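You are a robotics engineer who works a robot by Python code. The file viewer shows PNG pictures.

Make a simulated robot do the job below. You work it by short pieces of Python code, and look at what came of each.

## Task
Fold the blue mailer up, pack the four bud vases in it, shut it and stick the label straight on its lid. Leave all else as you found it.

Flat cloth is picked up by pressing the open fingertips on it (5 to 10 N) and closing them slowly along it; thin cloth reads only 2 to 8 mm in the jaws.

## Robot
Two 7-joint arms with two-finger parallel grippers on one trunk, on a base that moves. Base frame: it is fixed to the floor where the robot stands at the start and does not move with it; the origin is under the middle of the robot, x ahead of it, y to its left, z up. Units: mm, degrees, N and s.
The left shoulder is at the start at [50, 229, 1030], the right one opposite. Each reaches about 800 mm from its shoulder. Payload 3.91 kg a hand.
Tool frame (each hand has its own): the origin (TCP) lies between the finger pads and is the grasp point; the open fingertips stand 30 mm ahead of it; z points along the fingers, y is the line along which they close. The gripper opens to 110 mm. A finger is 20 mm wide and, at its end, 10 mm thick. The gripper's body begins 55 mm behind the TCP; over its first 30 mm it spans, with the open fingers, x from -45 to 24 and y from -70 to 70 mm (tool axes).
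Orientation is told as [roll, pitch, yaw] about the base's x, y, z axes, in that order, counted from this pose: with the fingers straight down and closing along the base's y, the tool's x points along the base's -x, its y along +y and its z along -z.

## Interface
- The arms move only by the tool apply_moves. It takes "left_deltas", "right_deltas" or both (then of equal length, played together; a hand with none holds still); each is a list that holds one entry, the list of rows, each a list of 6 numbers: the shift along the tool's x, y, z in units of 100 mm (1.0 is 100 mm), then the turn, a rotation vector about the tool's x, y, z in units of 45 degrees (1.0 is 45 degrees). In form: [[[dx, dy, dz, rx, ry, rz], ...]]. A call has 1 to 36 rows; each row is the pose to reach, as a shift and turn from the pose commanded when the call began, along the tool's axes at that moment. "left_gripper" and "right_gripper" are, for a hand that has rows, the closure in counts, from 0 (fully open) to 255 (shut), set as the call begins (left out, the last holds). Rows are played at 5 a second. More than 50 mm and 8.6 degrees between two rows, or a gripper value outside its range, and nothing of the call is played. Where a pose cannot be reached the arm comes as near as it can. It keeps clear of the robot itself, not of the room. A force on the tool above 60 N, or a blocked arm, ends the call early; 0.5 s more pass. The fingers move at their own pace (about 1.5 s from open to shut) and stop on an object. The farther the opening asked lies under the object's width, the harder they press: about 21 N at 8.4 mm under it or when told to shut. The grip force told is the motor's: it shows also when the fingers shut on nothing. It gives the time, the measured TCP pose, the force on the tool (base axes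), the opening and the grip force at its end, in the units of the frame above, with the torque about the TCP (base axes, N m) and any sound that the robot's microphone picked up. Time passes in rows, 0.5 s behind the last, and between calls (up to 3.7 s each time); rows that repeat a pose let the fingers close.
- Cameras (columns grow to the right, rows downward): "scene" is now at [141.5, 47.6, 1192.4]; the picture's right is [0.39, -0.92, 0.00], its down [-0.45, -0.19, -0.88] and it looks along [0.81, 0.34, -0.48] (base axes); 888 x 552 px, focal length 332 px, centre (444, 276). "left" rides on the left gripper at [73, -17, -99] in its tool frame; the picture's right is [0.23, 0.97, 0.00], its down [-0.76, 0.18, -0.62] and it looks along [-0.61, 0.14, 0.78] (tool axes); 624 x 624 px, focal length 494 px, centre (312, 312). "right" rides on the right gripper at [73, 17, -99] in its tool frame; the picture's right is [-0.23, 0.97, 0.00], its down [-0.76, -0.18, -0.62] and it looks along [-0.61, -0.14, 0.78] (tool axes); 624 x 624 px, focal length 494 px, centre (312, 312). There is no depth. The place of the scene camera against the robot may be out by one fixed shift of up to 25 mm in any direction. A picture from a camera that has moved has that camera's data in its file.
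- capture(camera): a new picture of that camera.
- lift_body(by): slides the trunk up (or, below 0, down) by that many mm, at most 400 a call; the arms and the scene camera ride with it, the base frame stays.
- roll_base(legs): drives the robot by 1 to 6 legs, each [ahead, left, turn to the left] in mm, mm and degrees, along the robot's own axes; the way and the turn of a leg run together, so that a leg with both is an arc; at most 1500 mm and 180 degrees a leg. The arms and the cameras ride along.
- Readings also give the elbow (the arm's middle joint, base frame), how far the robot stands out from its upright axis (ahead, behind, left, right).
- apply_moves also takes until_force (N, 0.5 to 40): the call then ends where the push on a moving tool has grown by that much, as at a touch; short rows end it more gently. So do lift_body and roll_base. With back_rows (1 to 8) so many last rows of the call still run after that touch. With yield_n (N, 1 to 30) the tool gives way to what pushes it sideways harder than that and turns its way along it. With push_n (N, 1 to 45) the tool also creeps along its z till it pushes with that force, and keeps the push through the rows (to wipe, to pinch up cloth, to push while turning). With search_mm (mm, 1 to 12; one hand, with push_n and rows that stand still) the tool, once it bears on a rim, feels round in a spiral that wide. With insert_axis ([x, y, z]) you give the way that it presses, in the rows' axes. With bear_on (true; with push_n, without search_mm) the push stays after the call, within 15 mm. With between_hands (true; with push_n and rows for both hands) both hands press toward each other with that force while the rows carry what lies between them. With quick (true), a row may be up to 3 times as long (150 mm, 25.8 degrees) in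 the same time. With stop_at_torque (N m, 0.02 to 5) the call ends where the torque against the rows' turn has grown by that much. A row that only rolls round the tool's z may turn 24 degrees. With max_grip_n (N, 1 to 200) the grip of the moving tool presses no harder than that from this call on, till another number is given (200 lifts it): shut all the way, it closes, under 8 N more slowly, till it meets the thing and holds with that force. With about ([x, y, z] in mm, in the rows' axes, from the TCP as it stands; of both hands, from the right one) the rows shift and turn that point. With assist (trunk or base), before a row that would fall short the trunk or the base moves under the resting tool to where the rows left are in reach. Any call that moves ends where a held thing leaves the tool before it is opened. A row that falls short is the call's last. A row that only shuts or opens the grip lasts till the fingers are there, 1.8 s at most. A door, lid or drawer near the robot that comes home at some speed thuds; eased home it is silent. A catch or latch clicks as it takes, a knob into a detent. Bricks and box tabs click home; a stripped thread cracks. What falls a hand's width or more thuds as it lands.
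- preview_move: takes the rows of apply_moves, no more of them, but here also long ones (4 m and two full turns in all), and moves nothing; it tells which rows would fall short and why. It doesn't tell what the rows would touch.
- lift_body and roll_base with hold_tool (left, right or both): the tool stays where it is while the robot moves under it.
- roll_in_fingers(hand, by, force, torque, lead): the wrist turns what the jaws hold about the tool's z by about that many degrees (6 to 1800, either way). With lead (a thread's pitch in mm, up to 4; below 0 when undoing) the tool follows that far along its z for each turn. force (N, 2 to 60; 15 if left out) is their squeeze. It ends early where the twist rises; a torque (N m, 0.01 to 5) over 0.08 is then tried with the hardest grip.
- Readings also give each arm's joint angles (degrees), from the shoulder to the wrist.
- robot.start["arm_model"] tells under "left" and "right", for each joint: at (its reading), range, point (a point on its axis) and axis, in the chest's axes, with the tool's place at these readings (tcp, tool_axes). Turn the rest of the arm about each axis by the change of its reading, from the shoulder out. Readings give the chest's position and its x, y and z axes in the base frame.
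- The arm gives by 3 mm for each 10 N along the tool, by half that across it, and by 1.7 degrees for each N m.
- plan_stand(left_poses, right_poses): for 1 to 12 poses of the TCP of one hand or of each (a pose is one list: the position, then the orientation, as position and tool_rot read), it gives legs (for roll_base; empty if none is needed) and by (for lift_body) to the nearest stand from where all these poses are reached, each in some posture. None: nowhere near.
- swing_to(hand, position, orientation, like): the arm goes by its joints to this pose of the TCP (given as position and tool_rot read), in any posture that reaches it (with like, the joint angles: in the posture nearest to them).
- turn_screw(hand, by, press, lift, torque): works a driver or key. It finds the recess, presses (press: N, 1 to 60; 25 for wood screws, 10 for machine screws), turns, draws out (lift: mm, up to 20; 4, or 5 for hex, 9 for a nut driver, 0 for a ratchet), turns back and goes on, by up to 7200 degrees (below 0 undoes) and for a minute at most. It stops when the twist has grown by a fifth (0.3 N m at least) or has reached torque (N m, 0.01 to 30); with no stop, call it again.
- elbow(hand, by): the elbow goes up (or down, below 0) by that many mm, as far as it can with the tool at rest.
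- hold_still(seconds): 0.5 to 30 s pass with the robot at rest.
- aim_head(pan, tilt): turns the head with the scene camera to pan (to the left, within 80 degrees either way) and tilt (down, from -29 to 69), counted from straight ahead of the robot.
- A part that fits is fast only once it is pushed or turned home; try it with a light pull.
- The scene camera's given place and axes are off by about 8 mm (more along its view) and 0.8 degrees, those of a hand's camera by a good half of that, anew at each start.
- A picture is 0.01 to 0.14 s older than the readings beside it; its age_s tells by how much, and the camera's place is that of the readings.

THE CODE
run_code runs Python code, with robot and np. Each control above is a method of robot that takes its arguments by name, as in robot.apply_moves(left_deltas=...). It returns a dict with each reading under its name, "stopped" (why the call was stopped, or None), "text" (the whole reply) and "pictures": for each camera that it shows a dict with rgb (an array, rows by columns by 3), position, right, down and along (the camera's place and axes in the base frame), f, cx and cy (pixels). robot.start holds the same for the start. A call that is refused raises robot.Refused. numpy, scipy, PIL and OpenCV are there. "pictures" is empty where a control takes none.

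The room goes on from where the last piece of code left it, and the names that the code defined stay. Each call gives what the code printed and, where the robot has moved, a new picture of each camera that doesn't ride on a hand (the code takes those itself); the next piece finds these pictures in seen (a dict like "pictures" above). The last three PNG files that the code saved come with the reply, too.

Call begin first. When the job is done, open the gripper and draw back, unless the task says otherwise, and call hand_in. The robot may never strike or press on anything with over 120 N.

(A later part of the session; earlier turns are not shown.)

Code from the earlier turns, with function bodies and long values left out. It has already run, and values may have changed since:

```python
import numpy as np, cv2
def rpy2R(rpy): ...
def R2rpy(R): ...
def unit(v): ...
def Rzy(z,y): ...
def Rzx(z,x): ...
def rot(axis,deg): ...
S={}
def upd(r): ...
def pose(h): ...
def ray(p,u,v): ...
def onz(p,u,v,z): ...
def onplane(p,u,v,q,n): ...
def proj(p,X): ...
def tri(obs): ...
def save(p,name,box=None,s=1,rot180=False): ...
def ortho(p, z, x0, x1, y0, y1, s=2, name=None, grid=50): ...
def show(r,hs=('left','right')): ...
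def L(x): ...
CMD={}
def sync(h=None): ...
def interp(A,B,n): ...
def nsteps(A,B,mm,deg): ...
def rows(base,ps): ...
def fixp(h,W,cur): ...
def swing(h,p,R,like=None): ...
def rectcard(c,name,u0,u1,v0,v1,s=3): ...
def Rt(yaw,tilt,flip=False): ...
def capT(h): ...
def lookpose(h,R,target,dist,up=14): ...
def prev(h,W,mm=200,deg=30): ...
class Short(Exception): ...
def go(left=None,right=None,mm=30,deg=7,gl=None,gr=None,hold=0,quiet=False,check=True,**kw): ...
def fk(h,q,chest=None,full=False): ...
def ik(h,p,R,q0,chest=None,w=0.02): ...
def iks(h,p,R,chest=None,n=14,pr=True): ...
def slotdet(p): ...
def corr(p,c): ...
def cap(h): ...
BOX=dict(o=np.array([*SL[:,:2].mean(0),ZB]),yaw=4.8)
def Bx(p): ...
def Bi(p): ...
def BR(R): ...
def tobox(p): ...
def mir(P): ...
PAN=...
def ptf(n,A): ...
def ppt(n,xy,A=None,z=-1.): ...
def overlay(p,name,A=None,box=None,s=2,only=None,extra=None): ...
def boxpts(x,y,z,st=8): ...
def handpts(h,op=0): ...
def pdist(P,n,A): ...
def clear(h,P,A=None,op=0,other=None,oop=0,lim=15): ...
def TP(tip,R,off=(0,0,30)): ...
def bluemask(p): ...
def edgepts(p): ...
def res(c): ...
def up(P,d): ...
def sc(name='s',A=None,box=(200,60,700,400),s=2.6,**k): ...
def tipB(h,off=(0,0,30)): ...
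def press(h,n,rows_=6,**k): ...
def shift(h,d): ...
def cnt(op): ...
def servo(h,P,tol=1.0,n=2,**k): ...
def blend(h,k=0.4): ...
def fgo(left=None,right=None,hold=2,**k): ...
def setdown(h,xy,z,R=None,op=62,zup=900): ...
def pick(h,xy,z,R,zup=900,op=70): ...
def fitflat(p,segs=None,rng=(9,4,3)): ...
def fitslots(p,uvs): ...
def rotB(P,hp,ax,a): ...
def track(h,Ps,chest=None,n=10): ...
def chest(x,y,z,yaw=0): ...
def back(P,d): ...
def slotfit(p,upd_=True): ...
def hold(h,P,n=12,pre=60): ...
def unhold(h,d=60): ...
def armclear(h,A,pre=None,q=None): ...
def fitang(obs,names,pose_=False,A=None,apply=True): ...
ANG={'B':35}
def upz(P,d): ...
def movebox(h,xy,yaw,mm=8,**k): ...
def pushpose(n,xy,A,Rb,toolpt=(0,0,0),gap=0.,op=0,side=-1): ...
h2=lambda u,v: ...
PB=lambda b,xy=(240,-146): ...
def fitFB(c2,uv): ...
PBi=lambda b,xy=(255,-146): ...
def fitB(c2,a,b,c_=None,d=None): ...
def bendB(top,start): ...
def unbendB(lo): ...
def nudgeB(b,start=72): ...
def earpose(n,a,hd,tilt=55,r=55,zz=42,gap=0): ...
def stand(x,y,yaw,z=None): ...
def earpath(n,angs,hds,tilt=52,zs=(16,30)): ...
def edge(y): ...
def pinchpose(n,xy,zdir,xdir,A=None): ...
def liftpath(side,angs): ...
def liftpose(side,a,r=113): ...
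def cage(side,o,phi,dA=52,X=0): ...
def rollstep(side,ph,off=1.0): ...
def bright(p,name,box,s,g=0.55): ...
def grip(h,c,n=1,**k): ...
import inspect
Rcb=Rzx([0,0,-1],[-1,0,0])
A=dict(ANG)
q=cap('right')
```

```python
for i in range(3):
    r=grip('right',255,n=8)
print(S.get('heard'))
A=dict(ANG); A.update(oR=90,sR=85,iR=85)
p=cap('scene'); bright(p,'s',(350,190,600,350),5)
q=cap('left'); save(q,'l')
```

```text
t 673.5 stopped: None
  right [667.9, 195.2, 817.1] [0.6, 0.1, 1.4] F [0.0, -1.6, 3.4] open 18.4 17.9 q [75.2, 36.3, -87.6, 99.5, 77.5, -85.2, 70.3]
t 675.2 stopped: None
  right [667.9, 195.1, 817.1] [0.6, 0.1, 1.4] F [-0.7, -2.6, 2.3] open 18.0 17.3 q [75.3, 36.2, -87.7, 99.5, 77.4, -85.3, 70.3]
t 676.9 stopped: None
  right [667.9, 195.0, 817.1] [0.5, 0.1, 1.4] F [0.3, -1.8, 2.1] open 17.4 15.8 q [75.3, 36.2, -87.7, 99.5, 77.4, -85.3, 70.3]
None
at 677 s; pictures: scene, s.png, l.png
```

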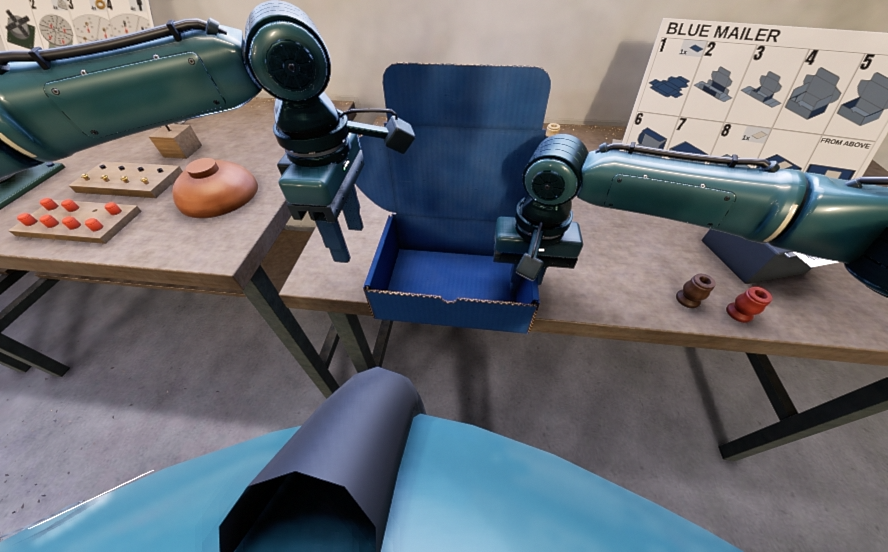

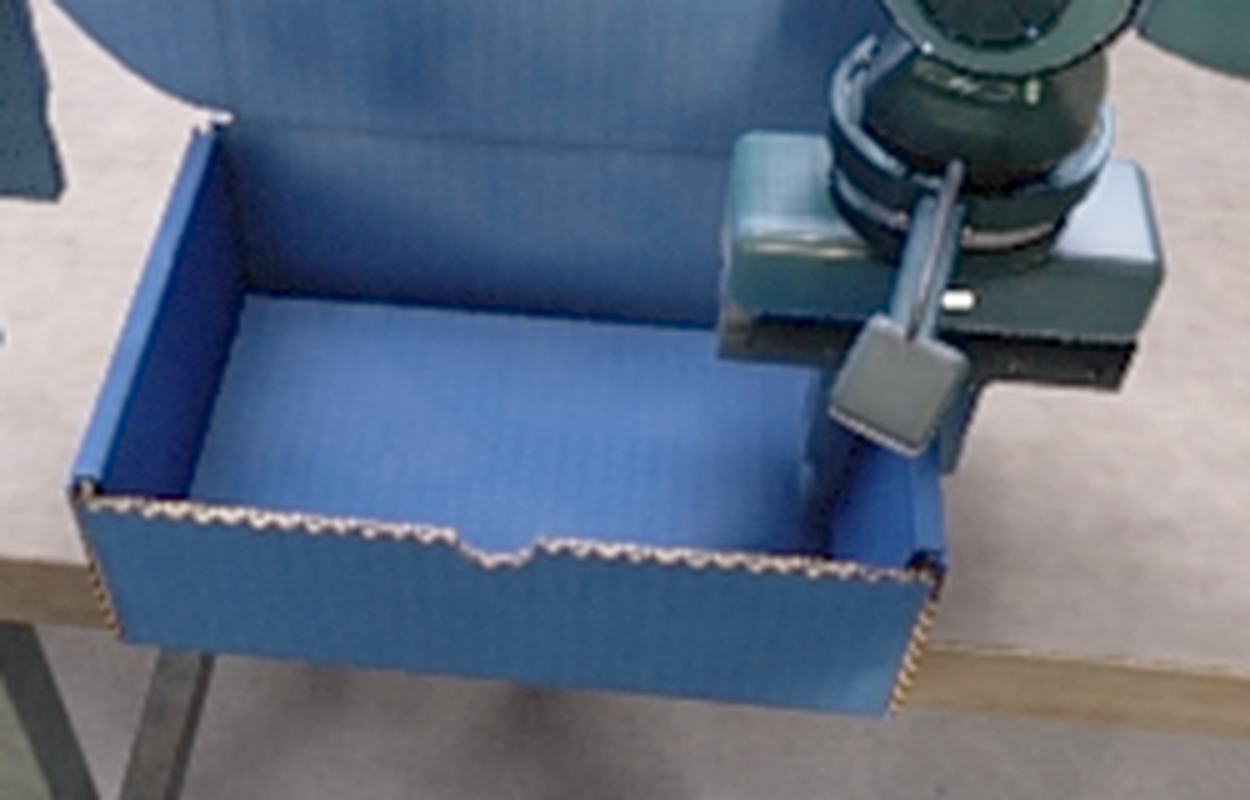

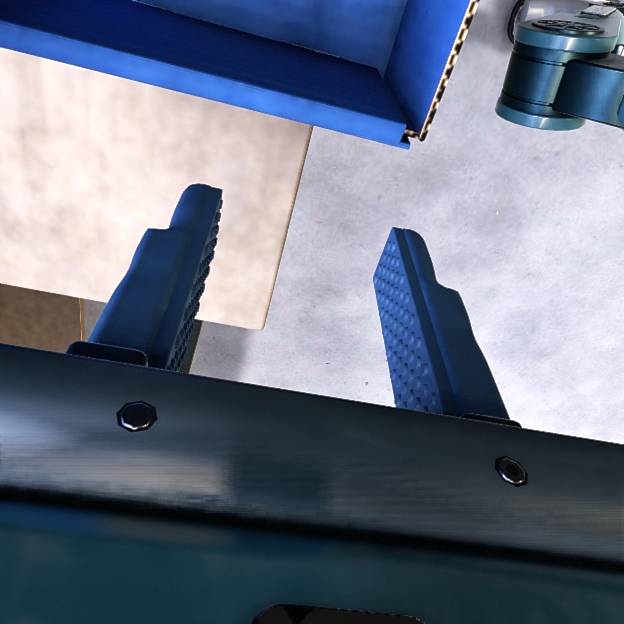

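```python
for i in range(4):
    r=grip('right',255,n=10)
    if S.get('heard'): break
print(S.get('heard'))
q=cap('right'); bright(q,'r',(0,0,624,460),2)
```

```text
t 679.0 stopped: None
  right [668.0, 194.9, 817.1] [0.2, 0.1, 1.3] F [0.0, -1.8, 3.2] open 16.4 13.4 q [75.3, 36.2, -87.7, 99.5, 77.4, -85.4, 70.4]
t 681.1 stopped: None
  right [667.5, 195.8, 817.5] [-0.1, 0.0, 1.3] F [0.6, 0.0, 0.3] open 9.0 21.0 q [75.4, 36.0, -87.9, 99.4, 77.3, -85.7, 70.6]
t 683.2 stopped: None
  right [667.6, 195.7, 817.5] [-0.1, 0.0, 1.3] F [0.4, -0.5, -0.9] open 9.0 20.7 q [75.4, 36.0, -87.8, 99.4, 77.3, -85.7, 70.6]
t 685.3 stopped: None
  right [667.6, 195.7, 817.5] [-0.1, 0.0, 1.3] F [-0.4, -0.6, 0.6] open 9.0 20.9 q [75.4, 36.0, -87.8, 99.4, 77.3, -85.7, 70.6]
None
at 685 s; pictures: scene, r.png
```

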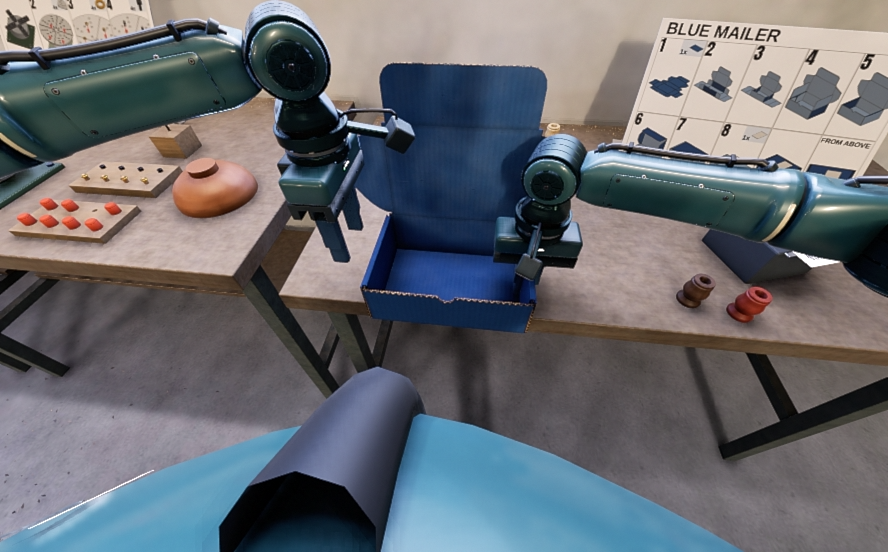

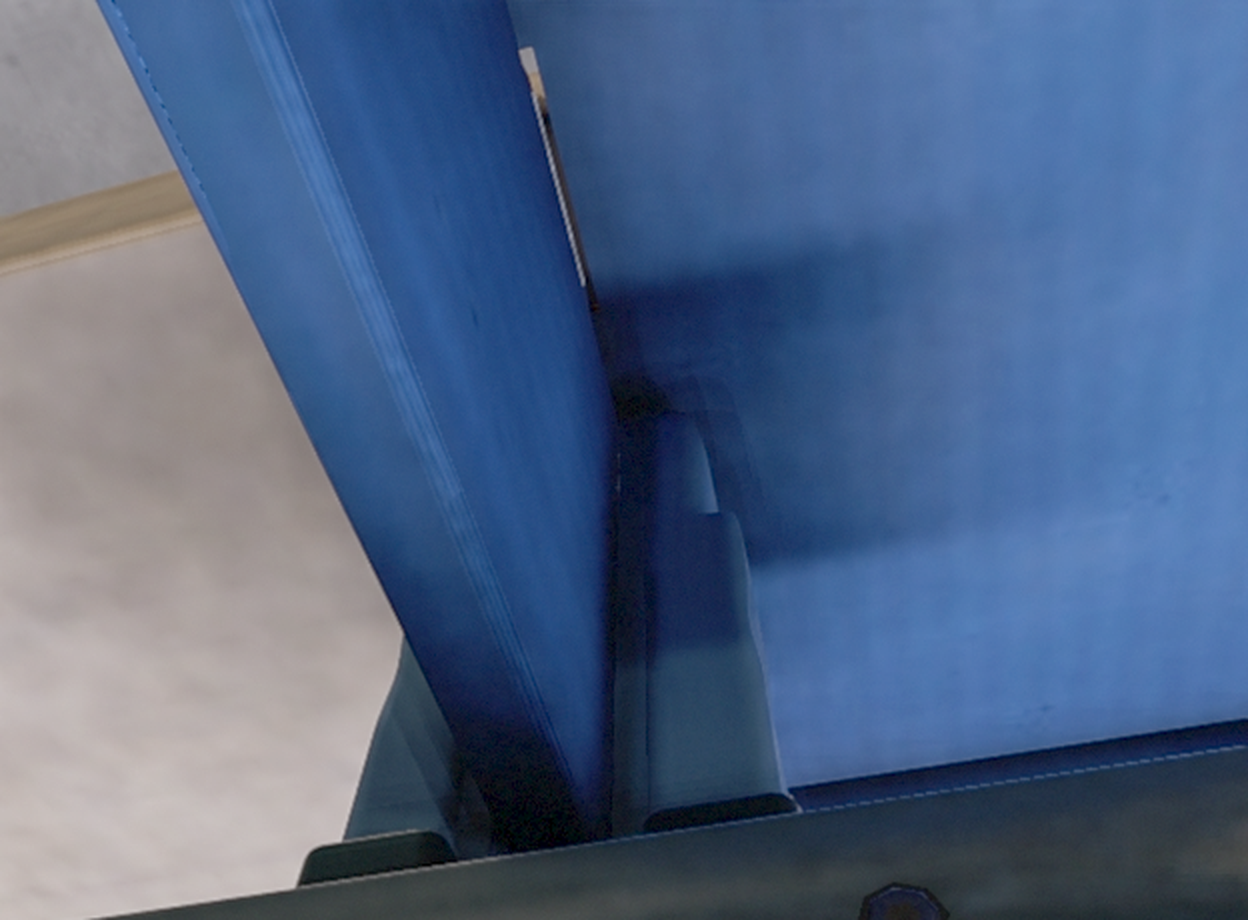

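```python
print(r['text'])
q0=cap('right')
r=grip('right',cnt(20),n=5)
r=grip('right',cnt(45),n=8)
q=cap('right'); bright(q,'r',(0,0,624,460),2)
```

```text
clock: 685.3
left_position: [620.5, 442.9, 938.6]
left_tool_rot: [0.0, 0.1, 91.4]
left_force: [-1.0, 0.5, -0.9]
left_mean force: [0.04, 0.02, -0.09]
left_ft_torque: [0.01, 0.0, 0.01]
left_opening: 49.9
left_grasp_force: 0.1
left_joint angles: [90.0, 34.6, -85.1, 103.5, 91.2, -94.6, 152.3]
left_elbow: [457.0, 698.1, 1104.5]
right_position: [667.6, 195.7, 817.5]
right_tool_rot: [-0.1, 0.0, 1.3]
right_force: [-0.4, -0.6, 0.6]
right_mean force: [-0.11, -0.16, 0.04]
right_ft_torque: [0.02, 0.08, -0.01]
right_opening: 9.0
right_grasp_force: 20.9
right_joint angles: [75.4, 36.0, -87.8, 99.4, 77.3, -85.7, 70.6]
right_elbow: [556.2, -81.0, 1036.4]
right joints allow a turn about the tool's z of: [100.0, -240.0]
trunk travel left (down, up): [-320.0, 183.0]
robot x, y, heading: [199.8, 263.4, 8.1]
stands out: [501.0, 295.0, 449.0, 456.0]
chest position: [199.0, 266.2, 1099.5]
chest axes: [[0.9898, 0.1423, 0.0], [-0.1423, 0.9898, 0.0], [0.0, 0.0, 1.0]]
head pan, tilt: [0.1, 50.0]
t 686.7 stopped: None
  right [667.6, 195.7, 817.5] [-0.1, 0.0, 1.3] F [0.5, -0.2, 0.6] open 19.6 0.0 q [75.4, 36.0, -87.8, 99.4, 77.3, -85.7, 70.6]
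t 688.9 stopped: None
  right [667.6, 195.7, 817.5] [-0.1, 0.0, 1.3] F [0.1, 1.0, 0.6] open 44.8 0.1 q [75.4, 36.0, -87.8, 99.4, 77.3, -85.7, 70.6]
at 689 s; pictures: scene, r.png
```

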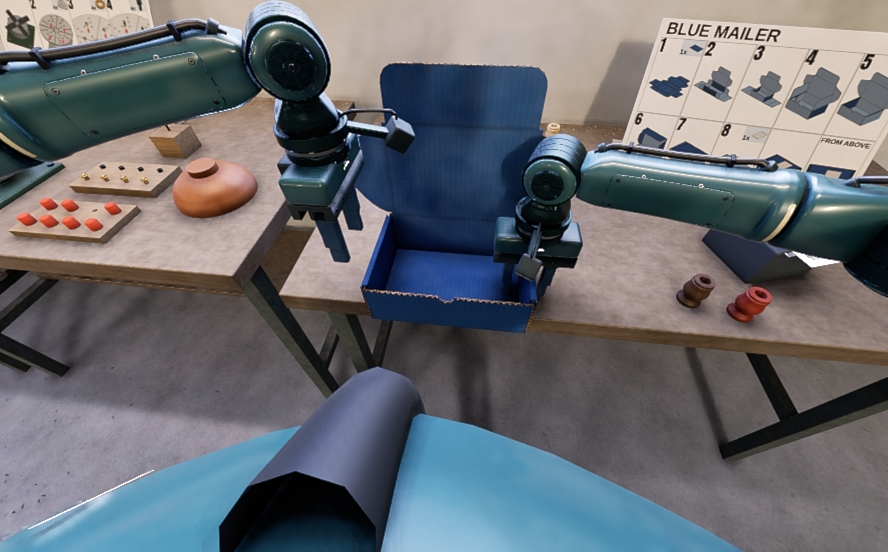

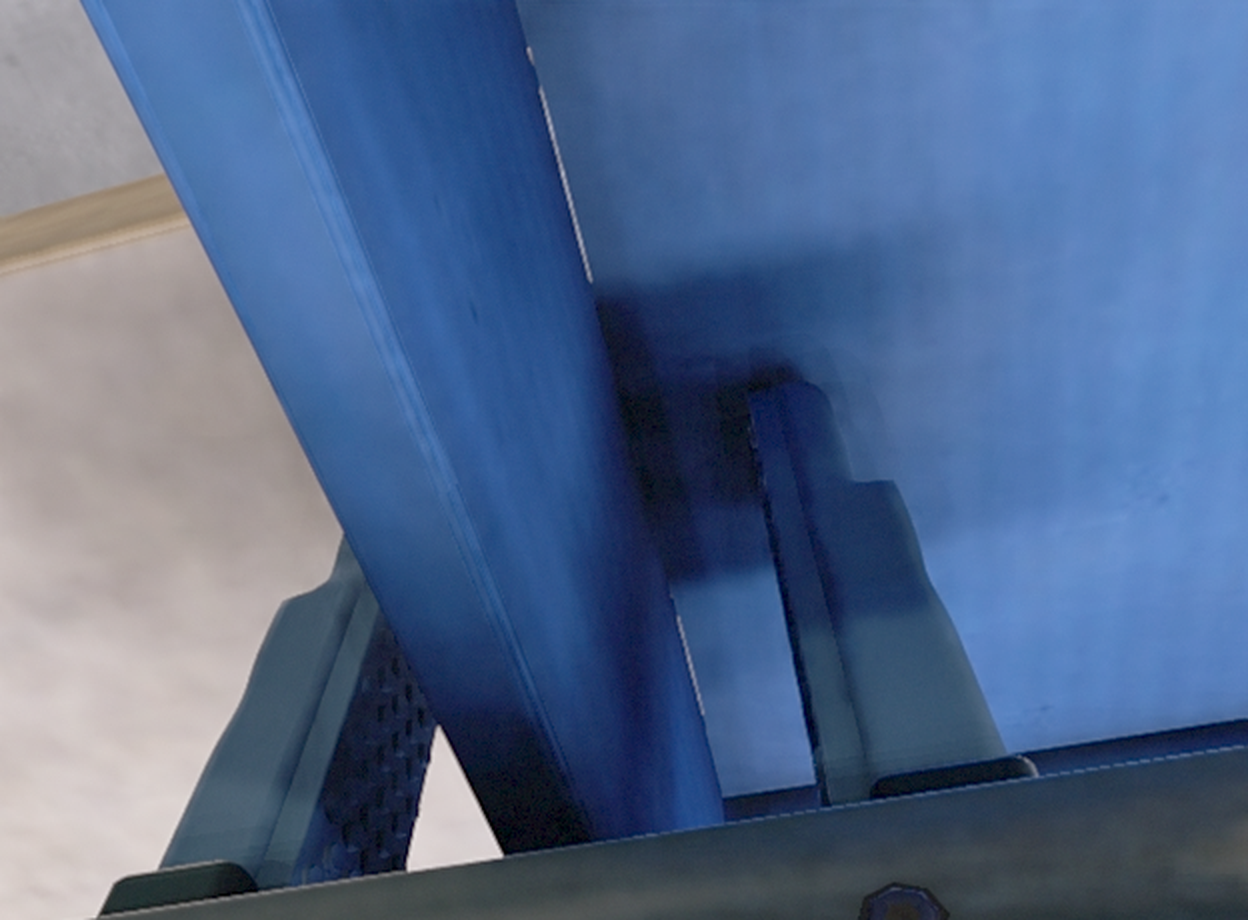

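```python
go(right=[up(CMD['right'],110)],mm=10,hold=2)
ANG.update(oR=90,sR=90,iR=90)
BOX['o']=BOX['o']+rot([0,0,1],BOX['yaw'])@np.array([0,10,0])
p=sc('s')
q=cap('right'); overlay(q,'r',s=2)
```

```text
t 691.6 stopped: None
  right [668.6, 195.9, 926.6] [-0.1, 0.0, 1.3] F [1.3, -0.1, -0.8] open 44.8 0.1 q [85.7, 36.5, -82.1, 102.0, 87.8, -96.1, 72.0]
at 692 s; pictures: scene, s.png, r.png
```

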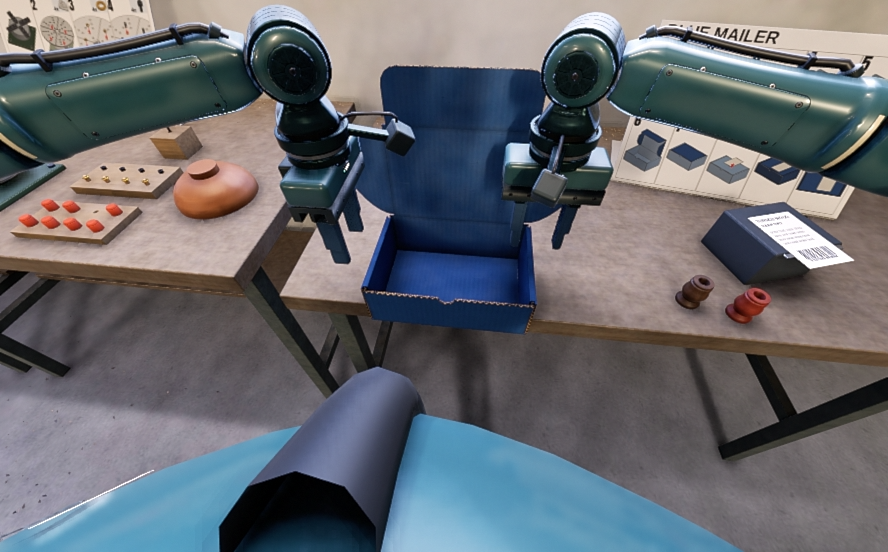

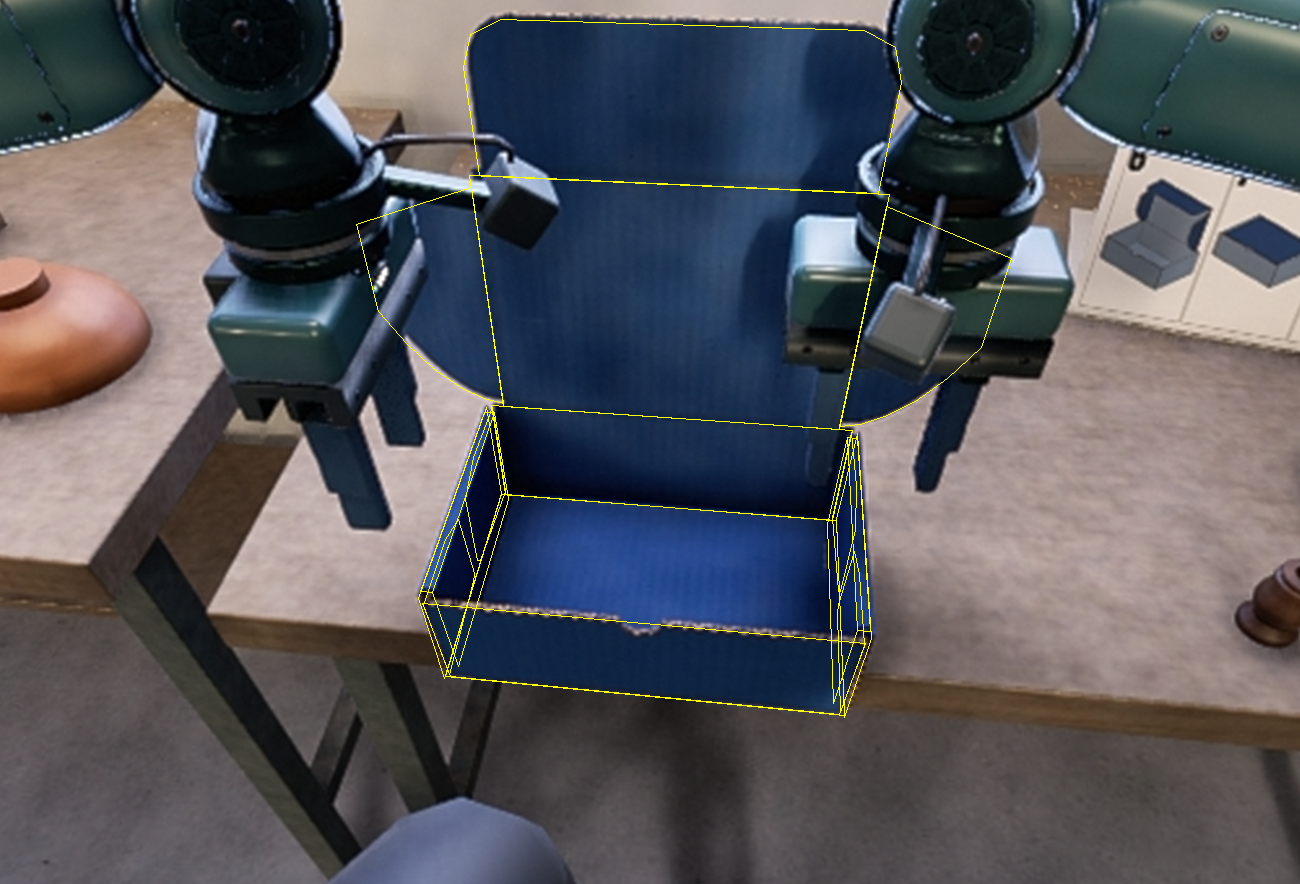

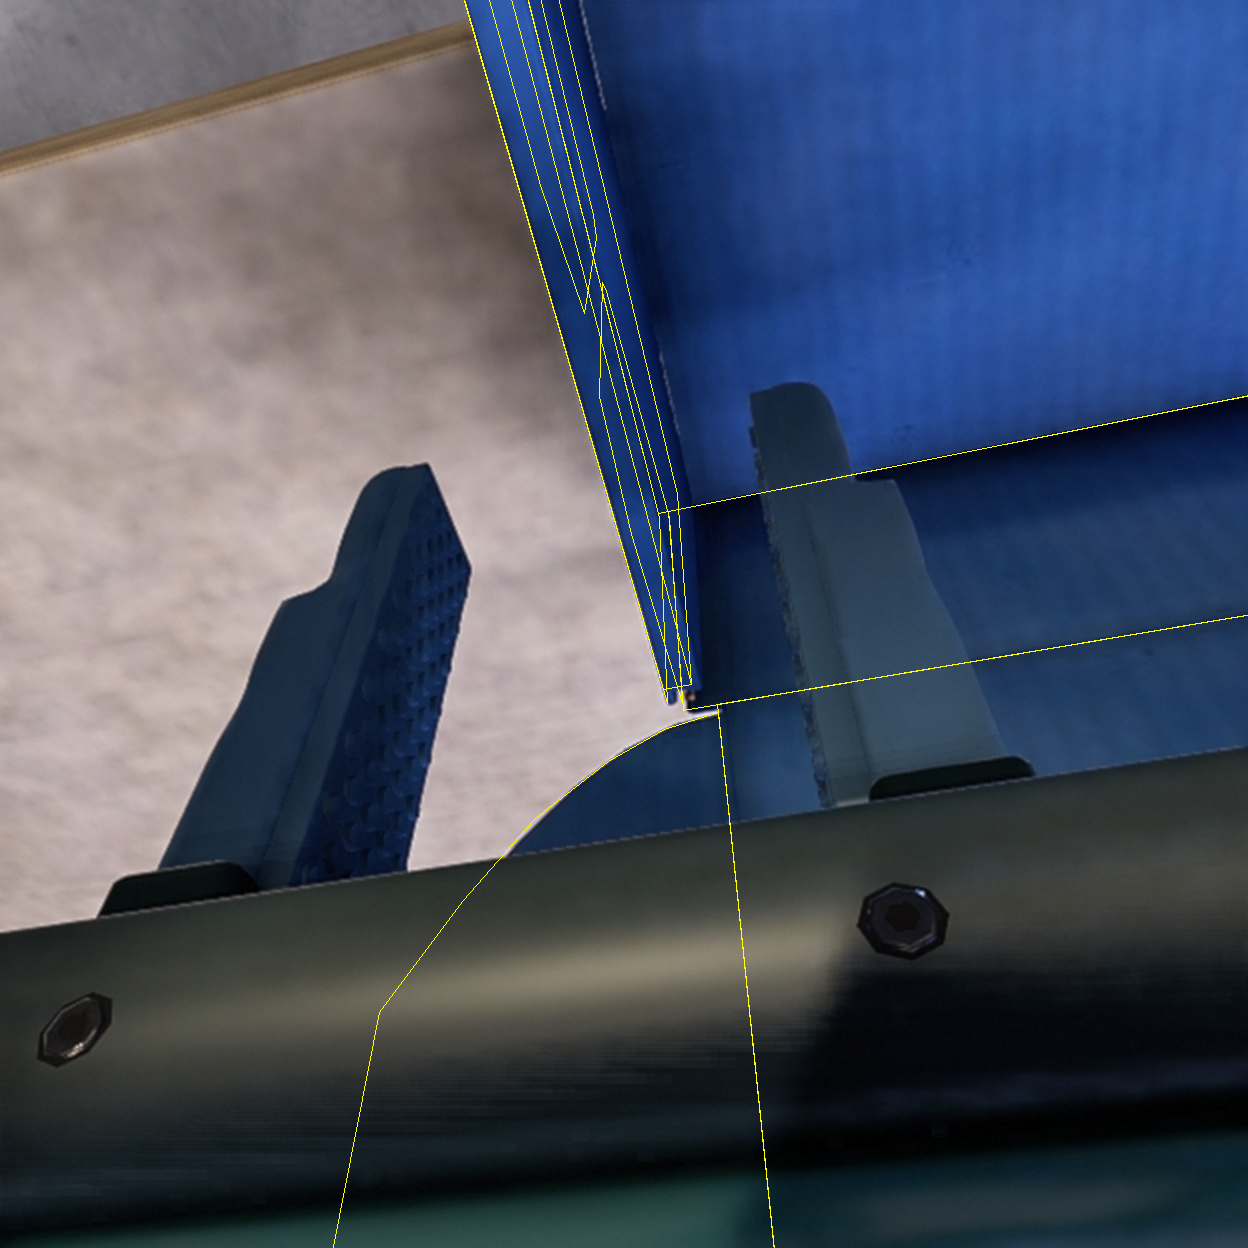

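```python
fgo(right=[CMD['right'][0]+np.array([-50,-90,20])],quiet=True)
Rl=BR(Rt(-90,0))
P=lookpose('left',Rl,Bx([-5,110,0]),215,up=20); print(Bi(P[0]), clear('left',P,op=50))
fgo(left=[(np.array([P[0][0],P[0][1],940]),Rl)],quiet=True)
```

```text
[ -6.4 116.4 104.8] {'f:eFL': -0.6, 'f:eBL': 1.1, 'f:oL': 0.2, 'f:sL': -0.1, 'f:iL': 0.0, 'zf': 74.8, 'zb': 160.0}
at 694 s; pictures: scene
```

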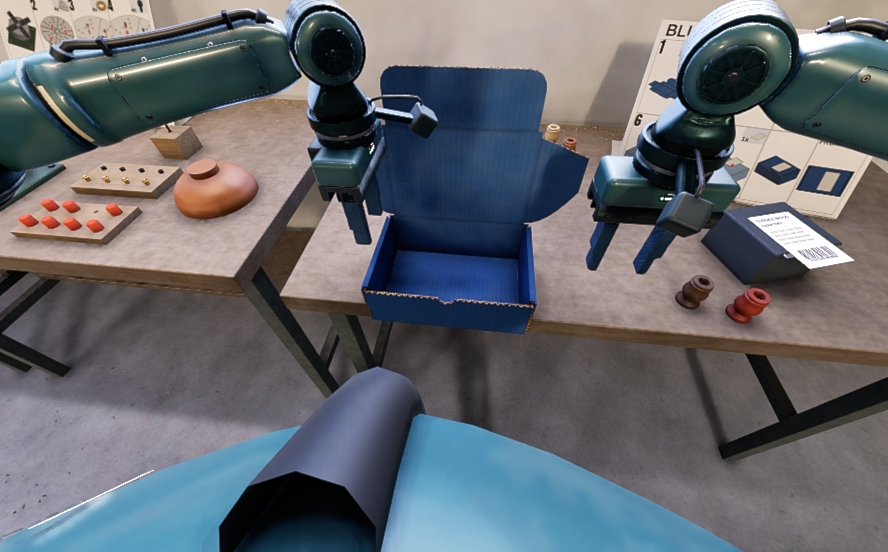

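```python
P=(Bx([-8,80,85]),Rl); print(clear('left',P,op=0), clear('left',up(P,60),op=0))
fgo(left=[up(P,70),P],gl=255,quiet=True,mm=20)
q=cap('left'); bright(q,'l',(0,60,624,400),2.2)
fgo(left=[up(P,70),up(P,70)[0]+np.array([-50,110,10])],quiet=True)
```

```text
{'zf': 55.0, 'zb': 140.0} {'zf': 115.0, 'zb': 200.0}
  !! err left [-1.  -0.7  2.8] 0.2
at 698 s; pictures: scene, l.png
```

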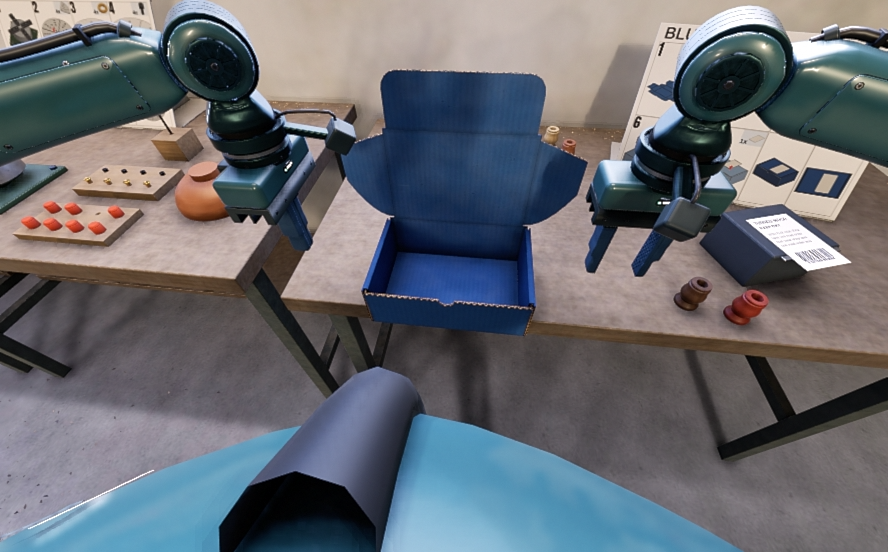

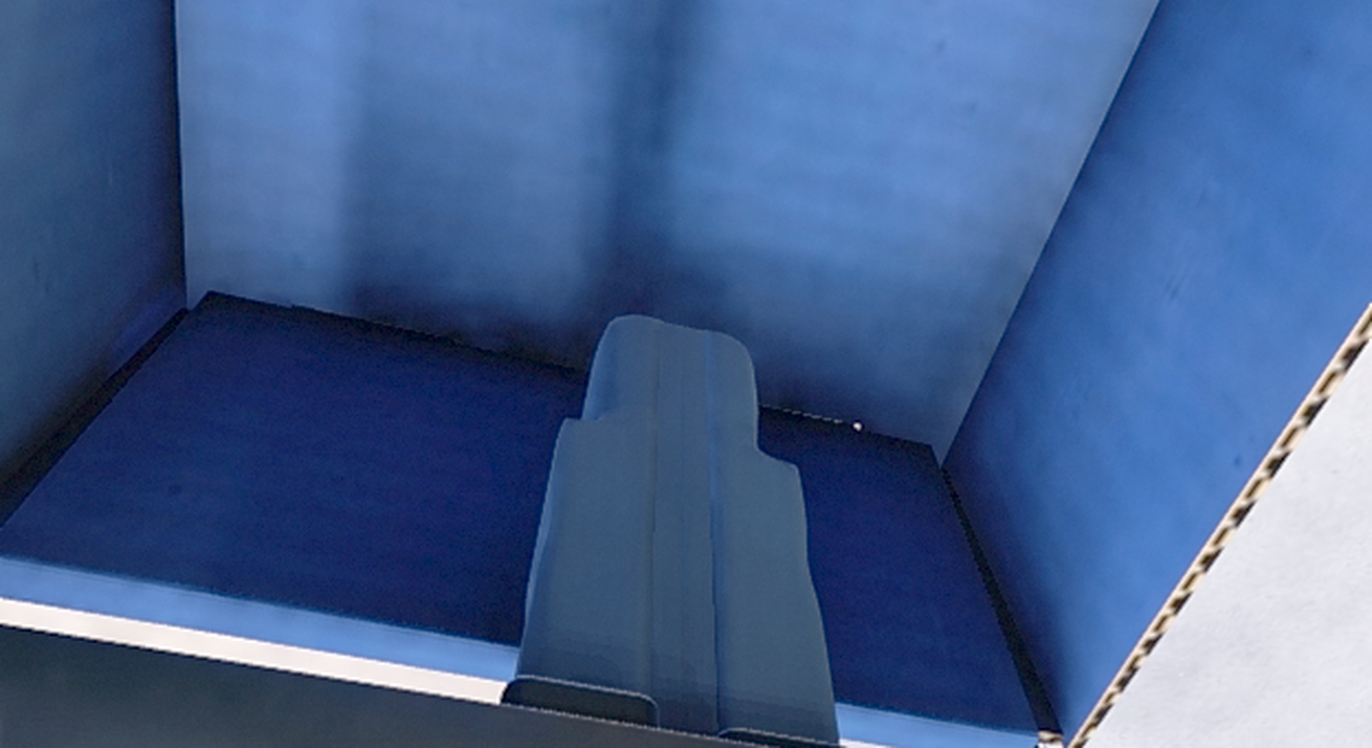

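```python
Rr=BR(Rt(90,0))
P=(Bx([-8,-80,85]),Rr); print(clear('right',P,op=0), clear('right',up(P,60),op=0))
fgo(right=[(CMD['right'][0]+np.array([-10,0,0]),Rr)],gr=255,quiet=True)
fgo(right=[up(P,70),P],quiet=True,mm=20)
q=cap('right'); bright(q,'r',(0,60,624,400),2.2)
fgo(right=[up(P,70),up(P,70)[0]+np.array([-50,-90,10])],quiet=True)
```

```text
{'zf': 55.0, 'zb': 140.0} {'zf': 115.0, 'zb': 200.0}
at 706 s; pictures: scene, r.png
```

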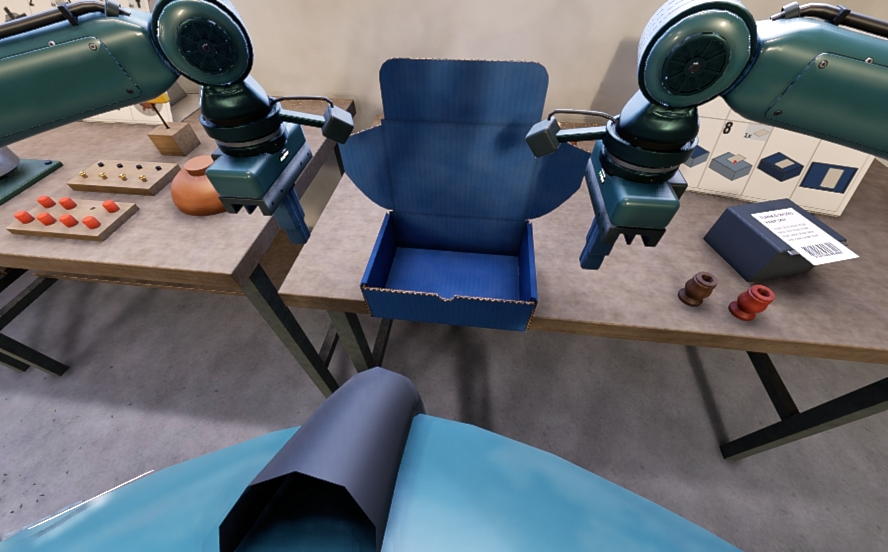

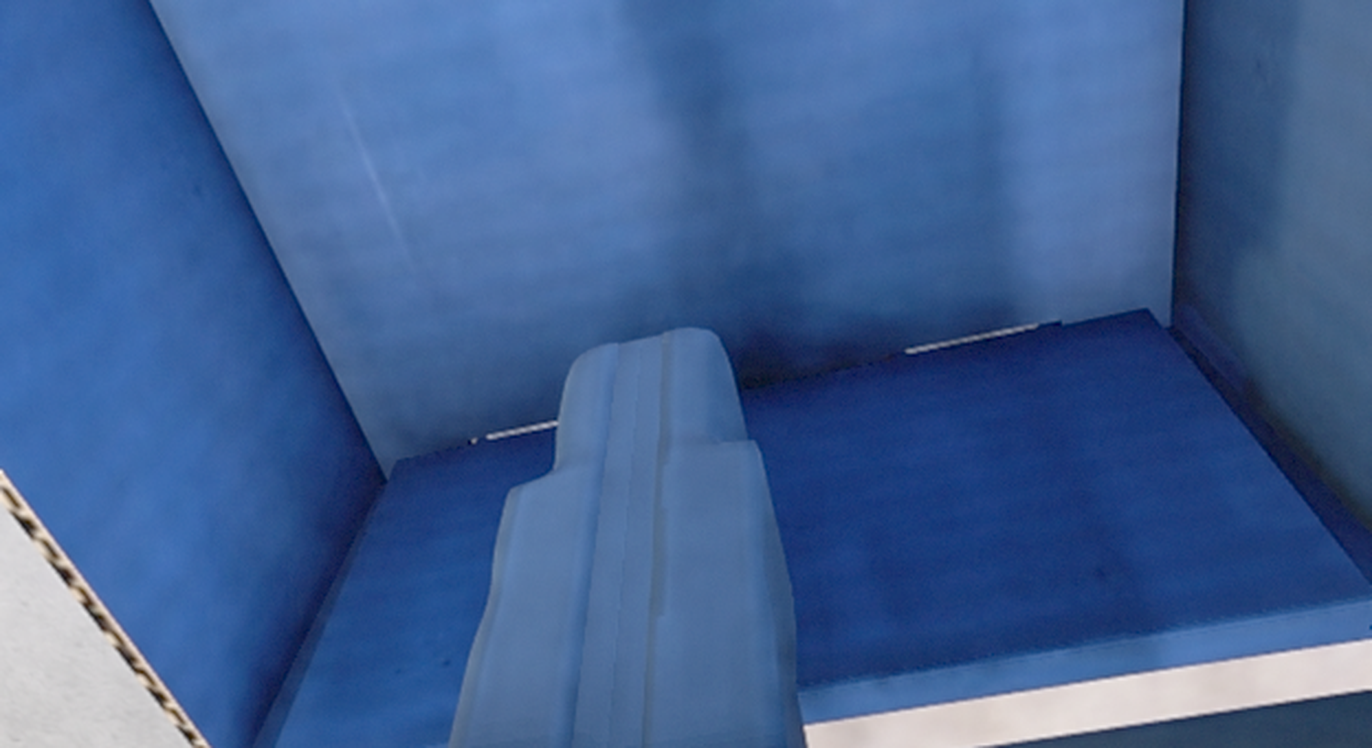

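```python
Rb=Rt(90,0)
P=TP([5,-112,78],Rb); print(clear('right',up(P,10),op=0))
fgo(right=[up(P,70),up(P,10)],quiet=True,mm=20)
r=go(right=[up(P,-5)],mm=1,until_force=2); print(tipB('right'))
for n in (6,12,20):
    r=upd(robot.apply_moves(right_deltas=[[[0,0,0,0,0,0]]*8],push_n=n)); show(r,['right']); print(n,tipB('right'),[l for l in r['text'].split('\n') if 'heard' in l or 'push' in l])
    if 'heard' in r['text']: break
sync('right')
q=cap('right'); bright(q,'r',(0,0,624,400),2.2)
```

```text
{'BODY:lid': 9.7, 'BODY:fR': 9.7, 'BODY:T': 13.9, 'zf': 88.0, 'zb': 173.0}
  >> ['heard: click, click', "stopped in row 10 (right hand): the force on the tool changed by as much as was asked; the commanded pose now lies on the row's line, as far along as the tool got"]
t 710.6 stopped: stopped in row 10 (right hand): the force on the tool changed by as much as was asked; the commanded pose now lies on the row's line, as far along as the tool got
  right [673.6, 199.0, 891.7] [-0.1, 0.0, -88.1] F [-0.2, -0.2, 0.0] open 0.0 12.9 q [82.0, 35.8, -83.2, 100.3, 84.0, -93.2, 160.3]
[   5.  -111.7   80.2]
t 712.4 stopped: None
  right [673.6, 199.0, 891.5] [-0.1, 0.0, -88.1] F [-0.6, 0.6, 4.7] open 0.0 13.1 q [81.9, 35.9, -83.2, 100.3, 84.0, -93.1, 160.2]
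6 [   5.  -111.7   80. ] []
t 714.3 stopped: None
  right [673.3, 199.2, 891.1] [0.0, 0.1, -88.1] F [-1.6, 0.9, 12.9] open 0.0 12.3 q [81.7, 35.8, -83.1, 100.3, 83.8, -92.9, 160.2]
12 [   4.8 -111.5   79.6] []
t 716.2 stopped: None
  right [673.3, 199.4, 890.7] [0.3, 0.1, -88.2] F [-3.5, -0.9, 20.9] open 0.0 13.4 q [81.6, 35.7, -83.1, 100.2, 83.5, -92.9, 160.2]
20 [   4.9 -111.3   79.2] []
at 716 s; pictures: scene, r.png
```

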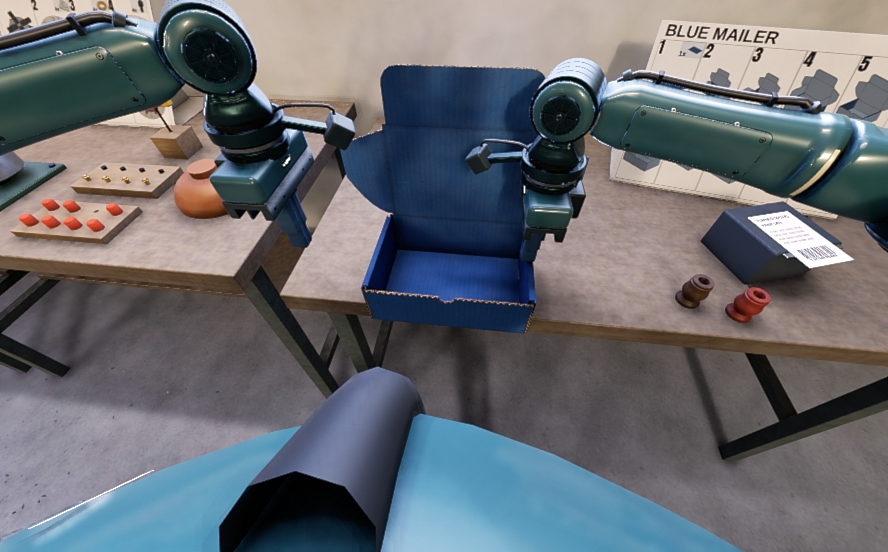

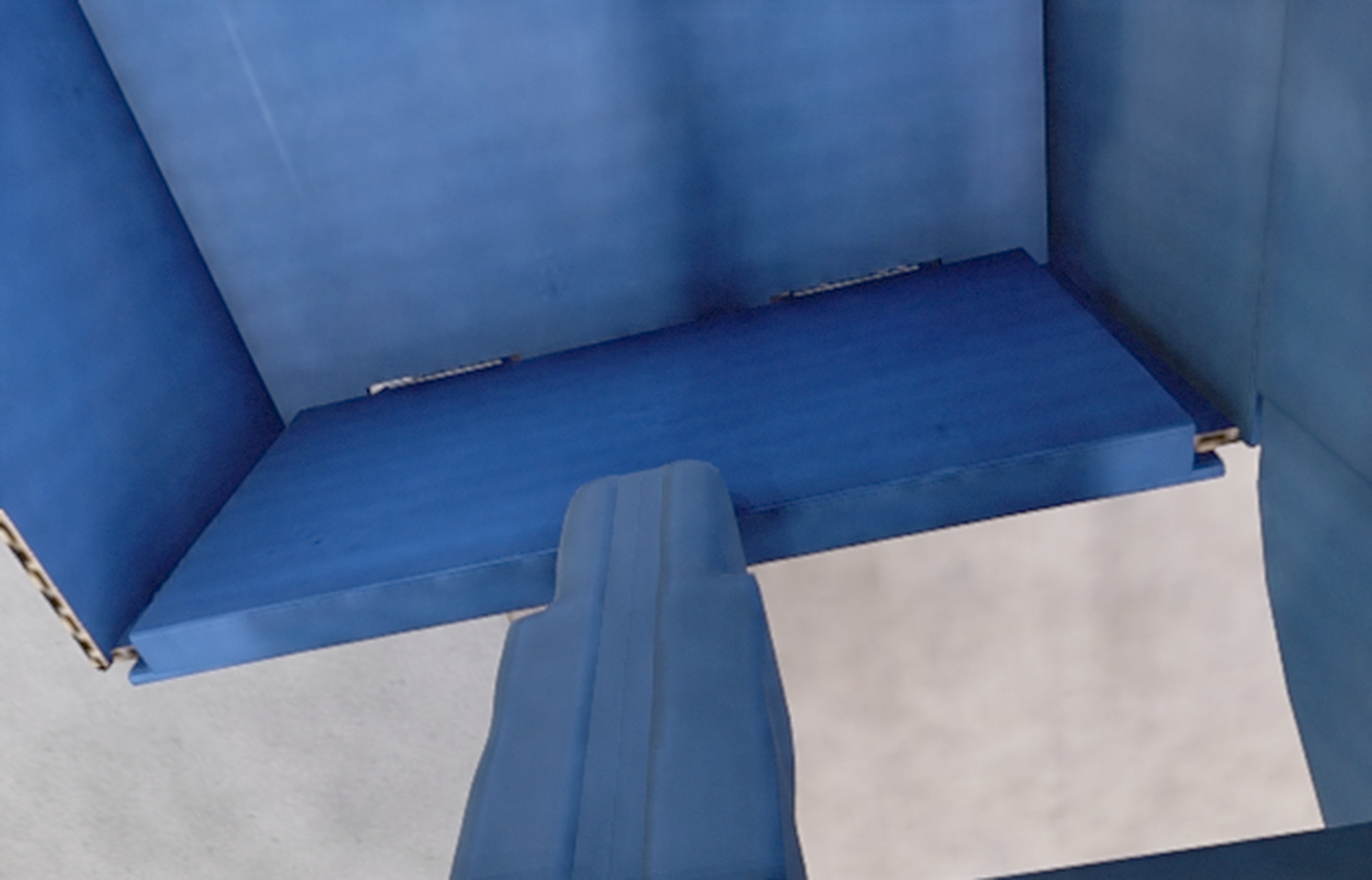

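```python
p,R=pose('right')
go(right=[(p+np.array([0,0,45]),Rr)],mm=5,hold=1,quiet=True)
P=(Bx([-8,-80,85]),Rr)
fgo(right=[up(P,55),P],quiet=True,mm=20)
q=cap('right'); bright(q,'r',(0,60,624,400),2.2)
```

```text
!! err right [-0.8 -1.9 -9.9] 0.5
  !! err right [ -0.2  -1.  -10.4] 0.4
at 720 s; pictures: scene, r.png
```

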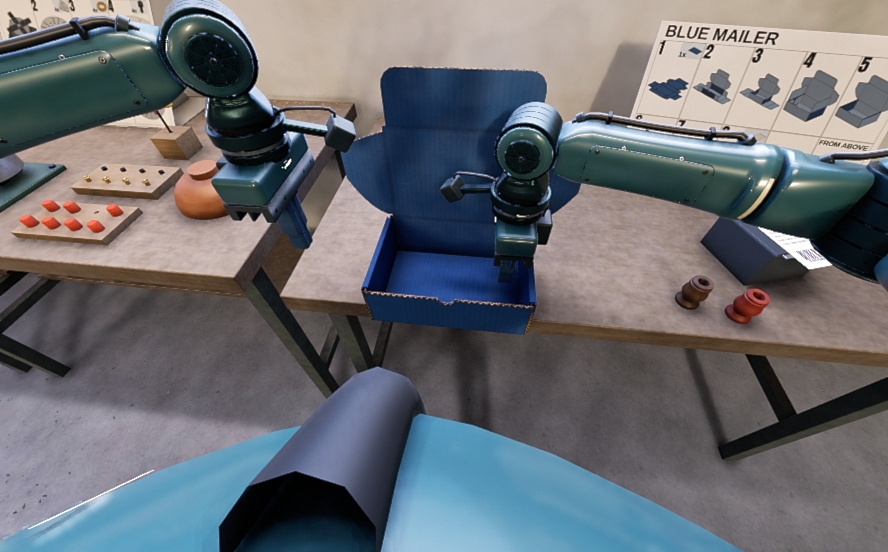

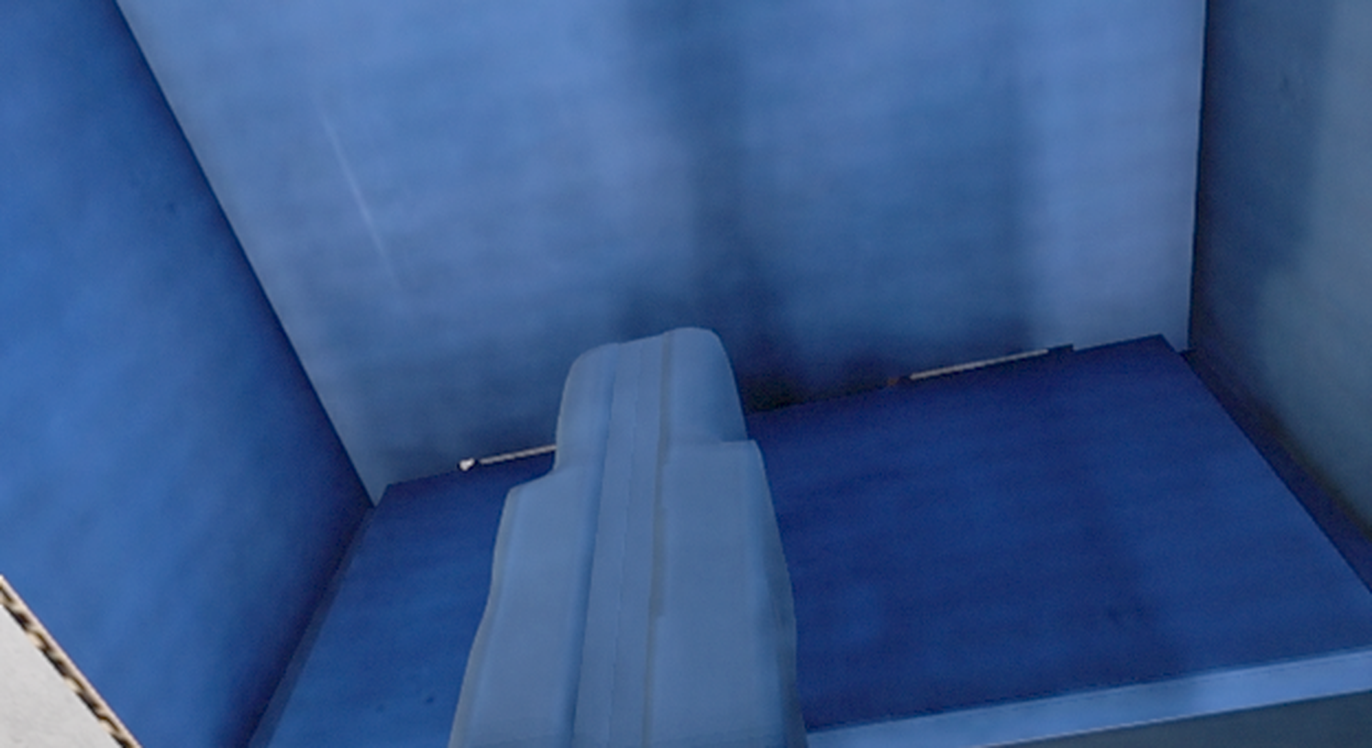

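```python
sync('right')
def presswall(h,Y,Rb,X=5):
    P=TP([X,Y,78],Rb)
    fgo(**{h:[up(P,50),up(P,8)]},quiet=True,mm=20)
    go(**{h:[up(P,4)]},mm=1,quiet=True,hold=1)
    out=[]
    for z in np.arange(3.5,-2.1,-0.5):
        r=go(**{h:[up(P,z)]},mm=1,hold=2,quiet=True)
        out.append((round(float(tipB(h)[2]),1),S[h+'_mean force'][2]))
        if S[h+'_mean force'][2]>6: break
    print(h,out)
    go(**{h:[up(P,70)]},mm=10,hold=1,quiet=True)
fgo(right=[up(CMD['right'],60)],quiet=True)
presswall('right',-112,Rt(90,0),X=0)
fgo(right=[CMD['right'][0]+np.array([-50,-90,0])],quiet=True)
presswall('left',112,Rt(-90,0),X=0)
fgo(left=[CMD['left'][0]+np.array([-50,90,0])],quiet=True)
```

```text
right [(81.1, 0.39), (79.9, -0.04), (79.9, 0.27), (79.6, 0.13), (79.6, 0.08), (79.4, 2.32), (79.4, 2.28), (79.4, 4.74), (79.4, 4.28), (79.3, 5.54), (79.3, 6.47)]
  !! err left [-0.9 -0.4  3.3] 0.1
  !! err left [-0.9 -0.4  3.8] 0.1
  !! err left [-0.9 -0.5  4.3] 0.2
left [(82.0, 0.29), (82.1, -0.2), (81.3, -0.23), (81.3, -0.53), (81.0, 0.57), (80.9, 2.32), (80.9, 1.99), (80.8, 4.55), (80.8, 5.03), (80.8, 4.09), (80.8, 6.08)]
at 749 s; pictures: scene
```

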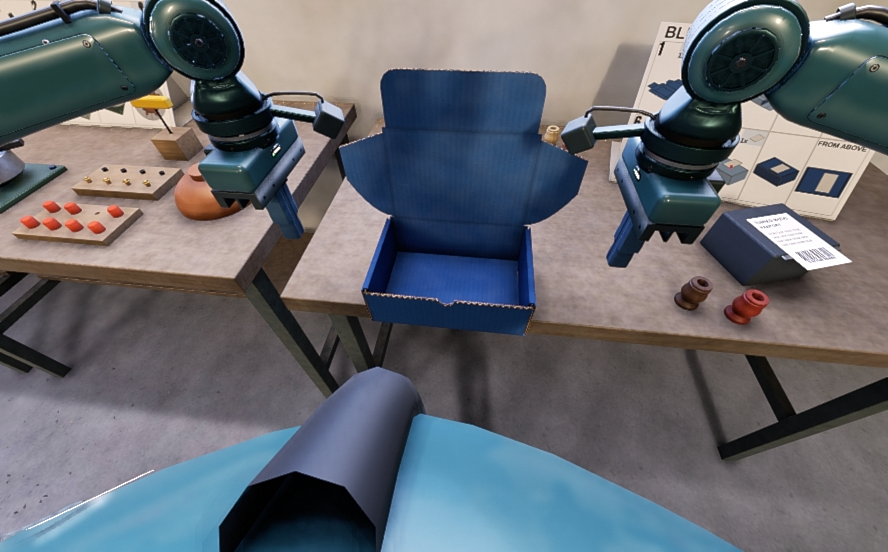

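```python
sync('right'); sync('left')
print(np.round(PAN['fL'][3],1)); print(np.round(PAN['T'][3],1)); print(PAN['fL'][:3],PAN['T'][:3],PAN['lid'])
Rb=Rzx([0.05,0,-1],[0,1,0])
P=TP([-79.5,-45,48],Rb); print(clear('right',P,op=40))
fgo(right=[up(P,85)],gr=cnt(40),quiet=True)
fgo(right=[P],mm=12,quiet=True)
grip('right',255,n=6,max_grip_n=15)
print(S['right_force'])
movebox('right',(719,305),BOX['yaw'],mm=5)
grip('right',cnt(40),n=4)
go(right=[up(CMD['right'],90)],mm=15,hold=1,quiet=True)
fgo(right=[CMD['right'][0]+np.array([-30,-170,0])],quiet=True)
p=sc('s')
```

```text
[[157.5 107.5]
 [160.  120. ]
 [167.  133. ]
 [180.  149. ]
 [198.  163. ]
 [220.  176.5]
 [274.  176.5]
 [298.  107.5]]
[[ 304.5 -102.5]
 [ 356.  -102.5]
 [ 370.   -97. ]
 [ 376.5  -82. ]
 [ 376.5   82. ]
 [ 370.    97. ]
 [ 356.   102.5]
 [ 304.5  102.5]]
('lid', (0, 107.5), (1, 0)) ('lid', (304.5, 0), (0, -1)) ('B', (155, 0), (0, -1), [(155, -107.5), (304.5, -107.5), (304.5, 107.5), (155, 107.5)])
{'zf': 46.5, 'zb': 129.0}
t 755.9 stopped: None
  right [587.4, 264.5, 860.1] [3.0, -0.2, -88.6] F [0.0, -0.4, 0.6] open 2.7 13.3 q [128.9, 0.9, -144.4, 112.6, 121.1, -34.6, 172.8]
[0.0, -0.4, 0.6]
t 758.6 stopped: None
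  right [640.1, 258.9, 859.1] [2.8, -0.2, -88.6] F [0.4, 0.6, 0.3] open 2.7 12.7 q [123.6, 5.5, -143.8, 102.6, 122.5, -41.1, 162.9]
t 760.2 stopped: None
  right [640.2, 258.8, 859.1] [2.8, -0.2, -88.6] F [-0.2, -0.5, 0.3] open 39.9 0.1 q [123.6, 5.5, -143.8, 102.6, 122.5, -41.1, 162.9]
  !! err right [ 2.8  0.8 -1.1] 0.2
at 764 s; pictures: scene, s.png
```

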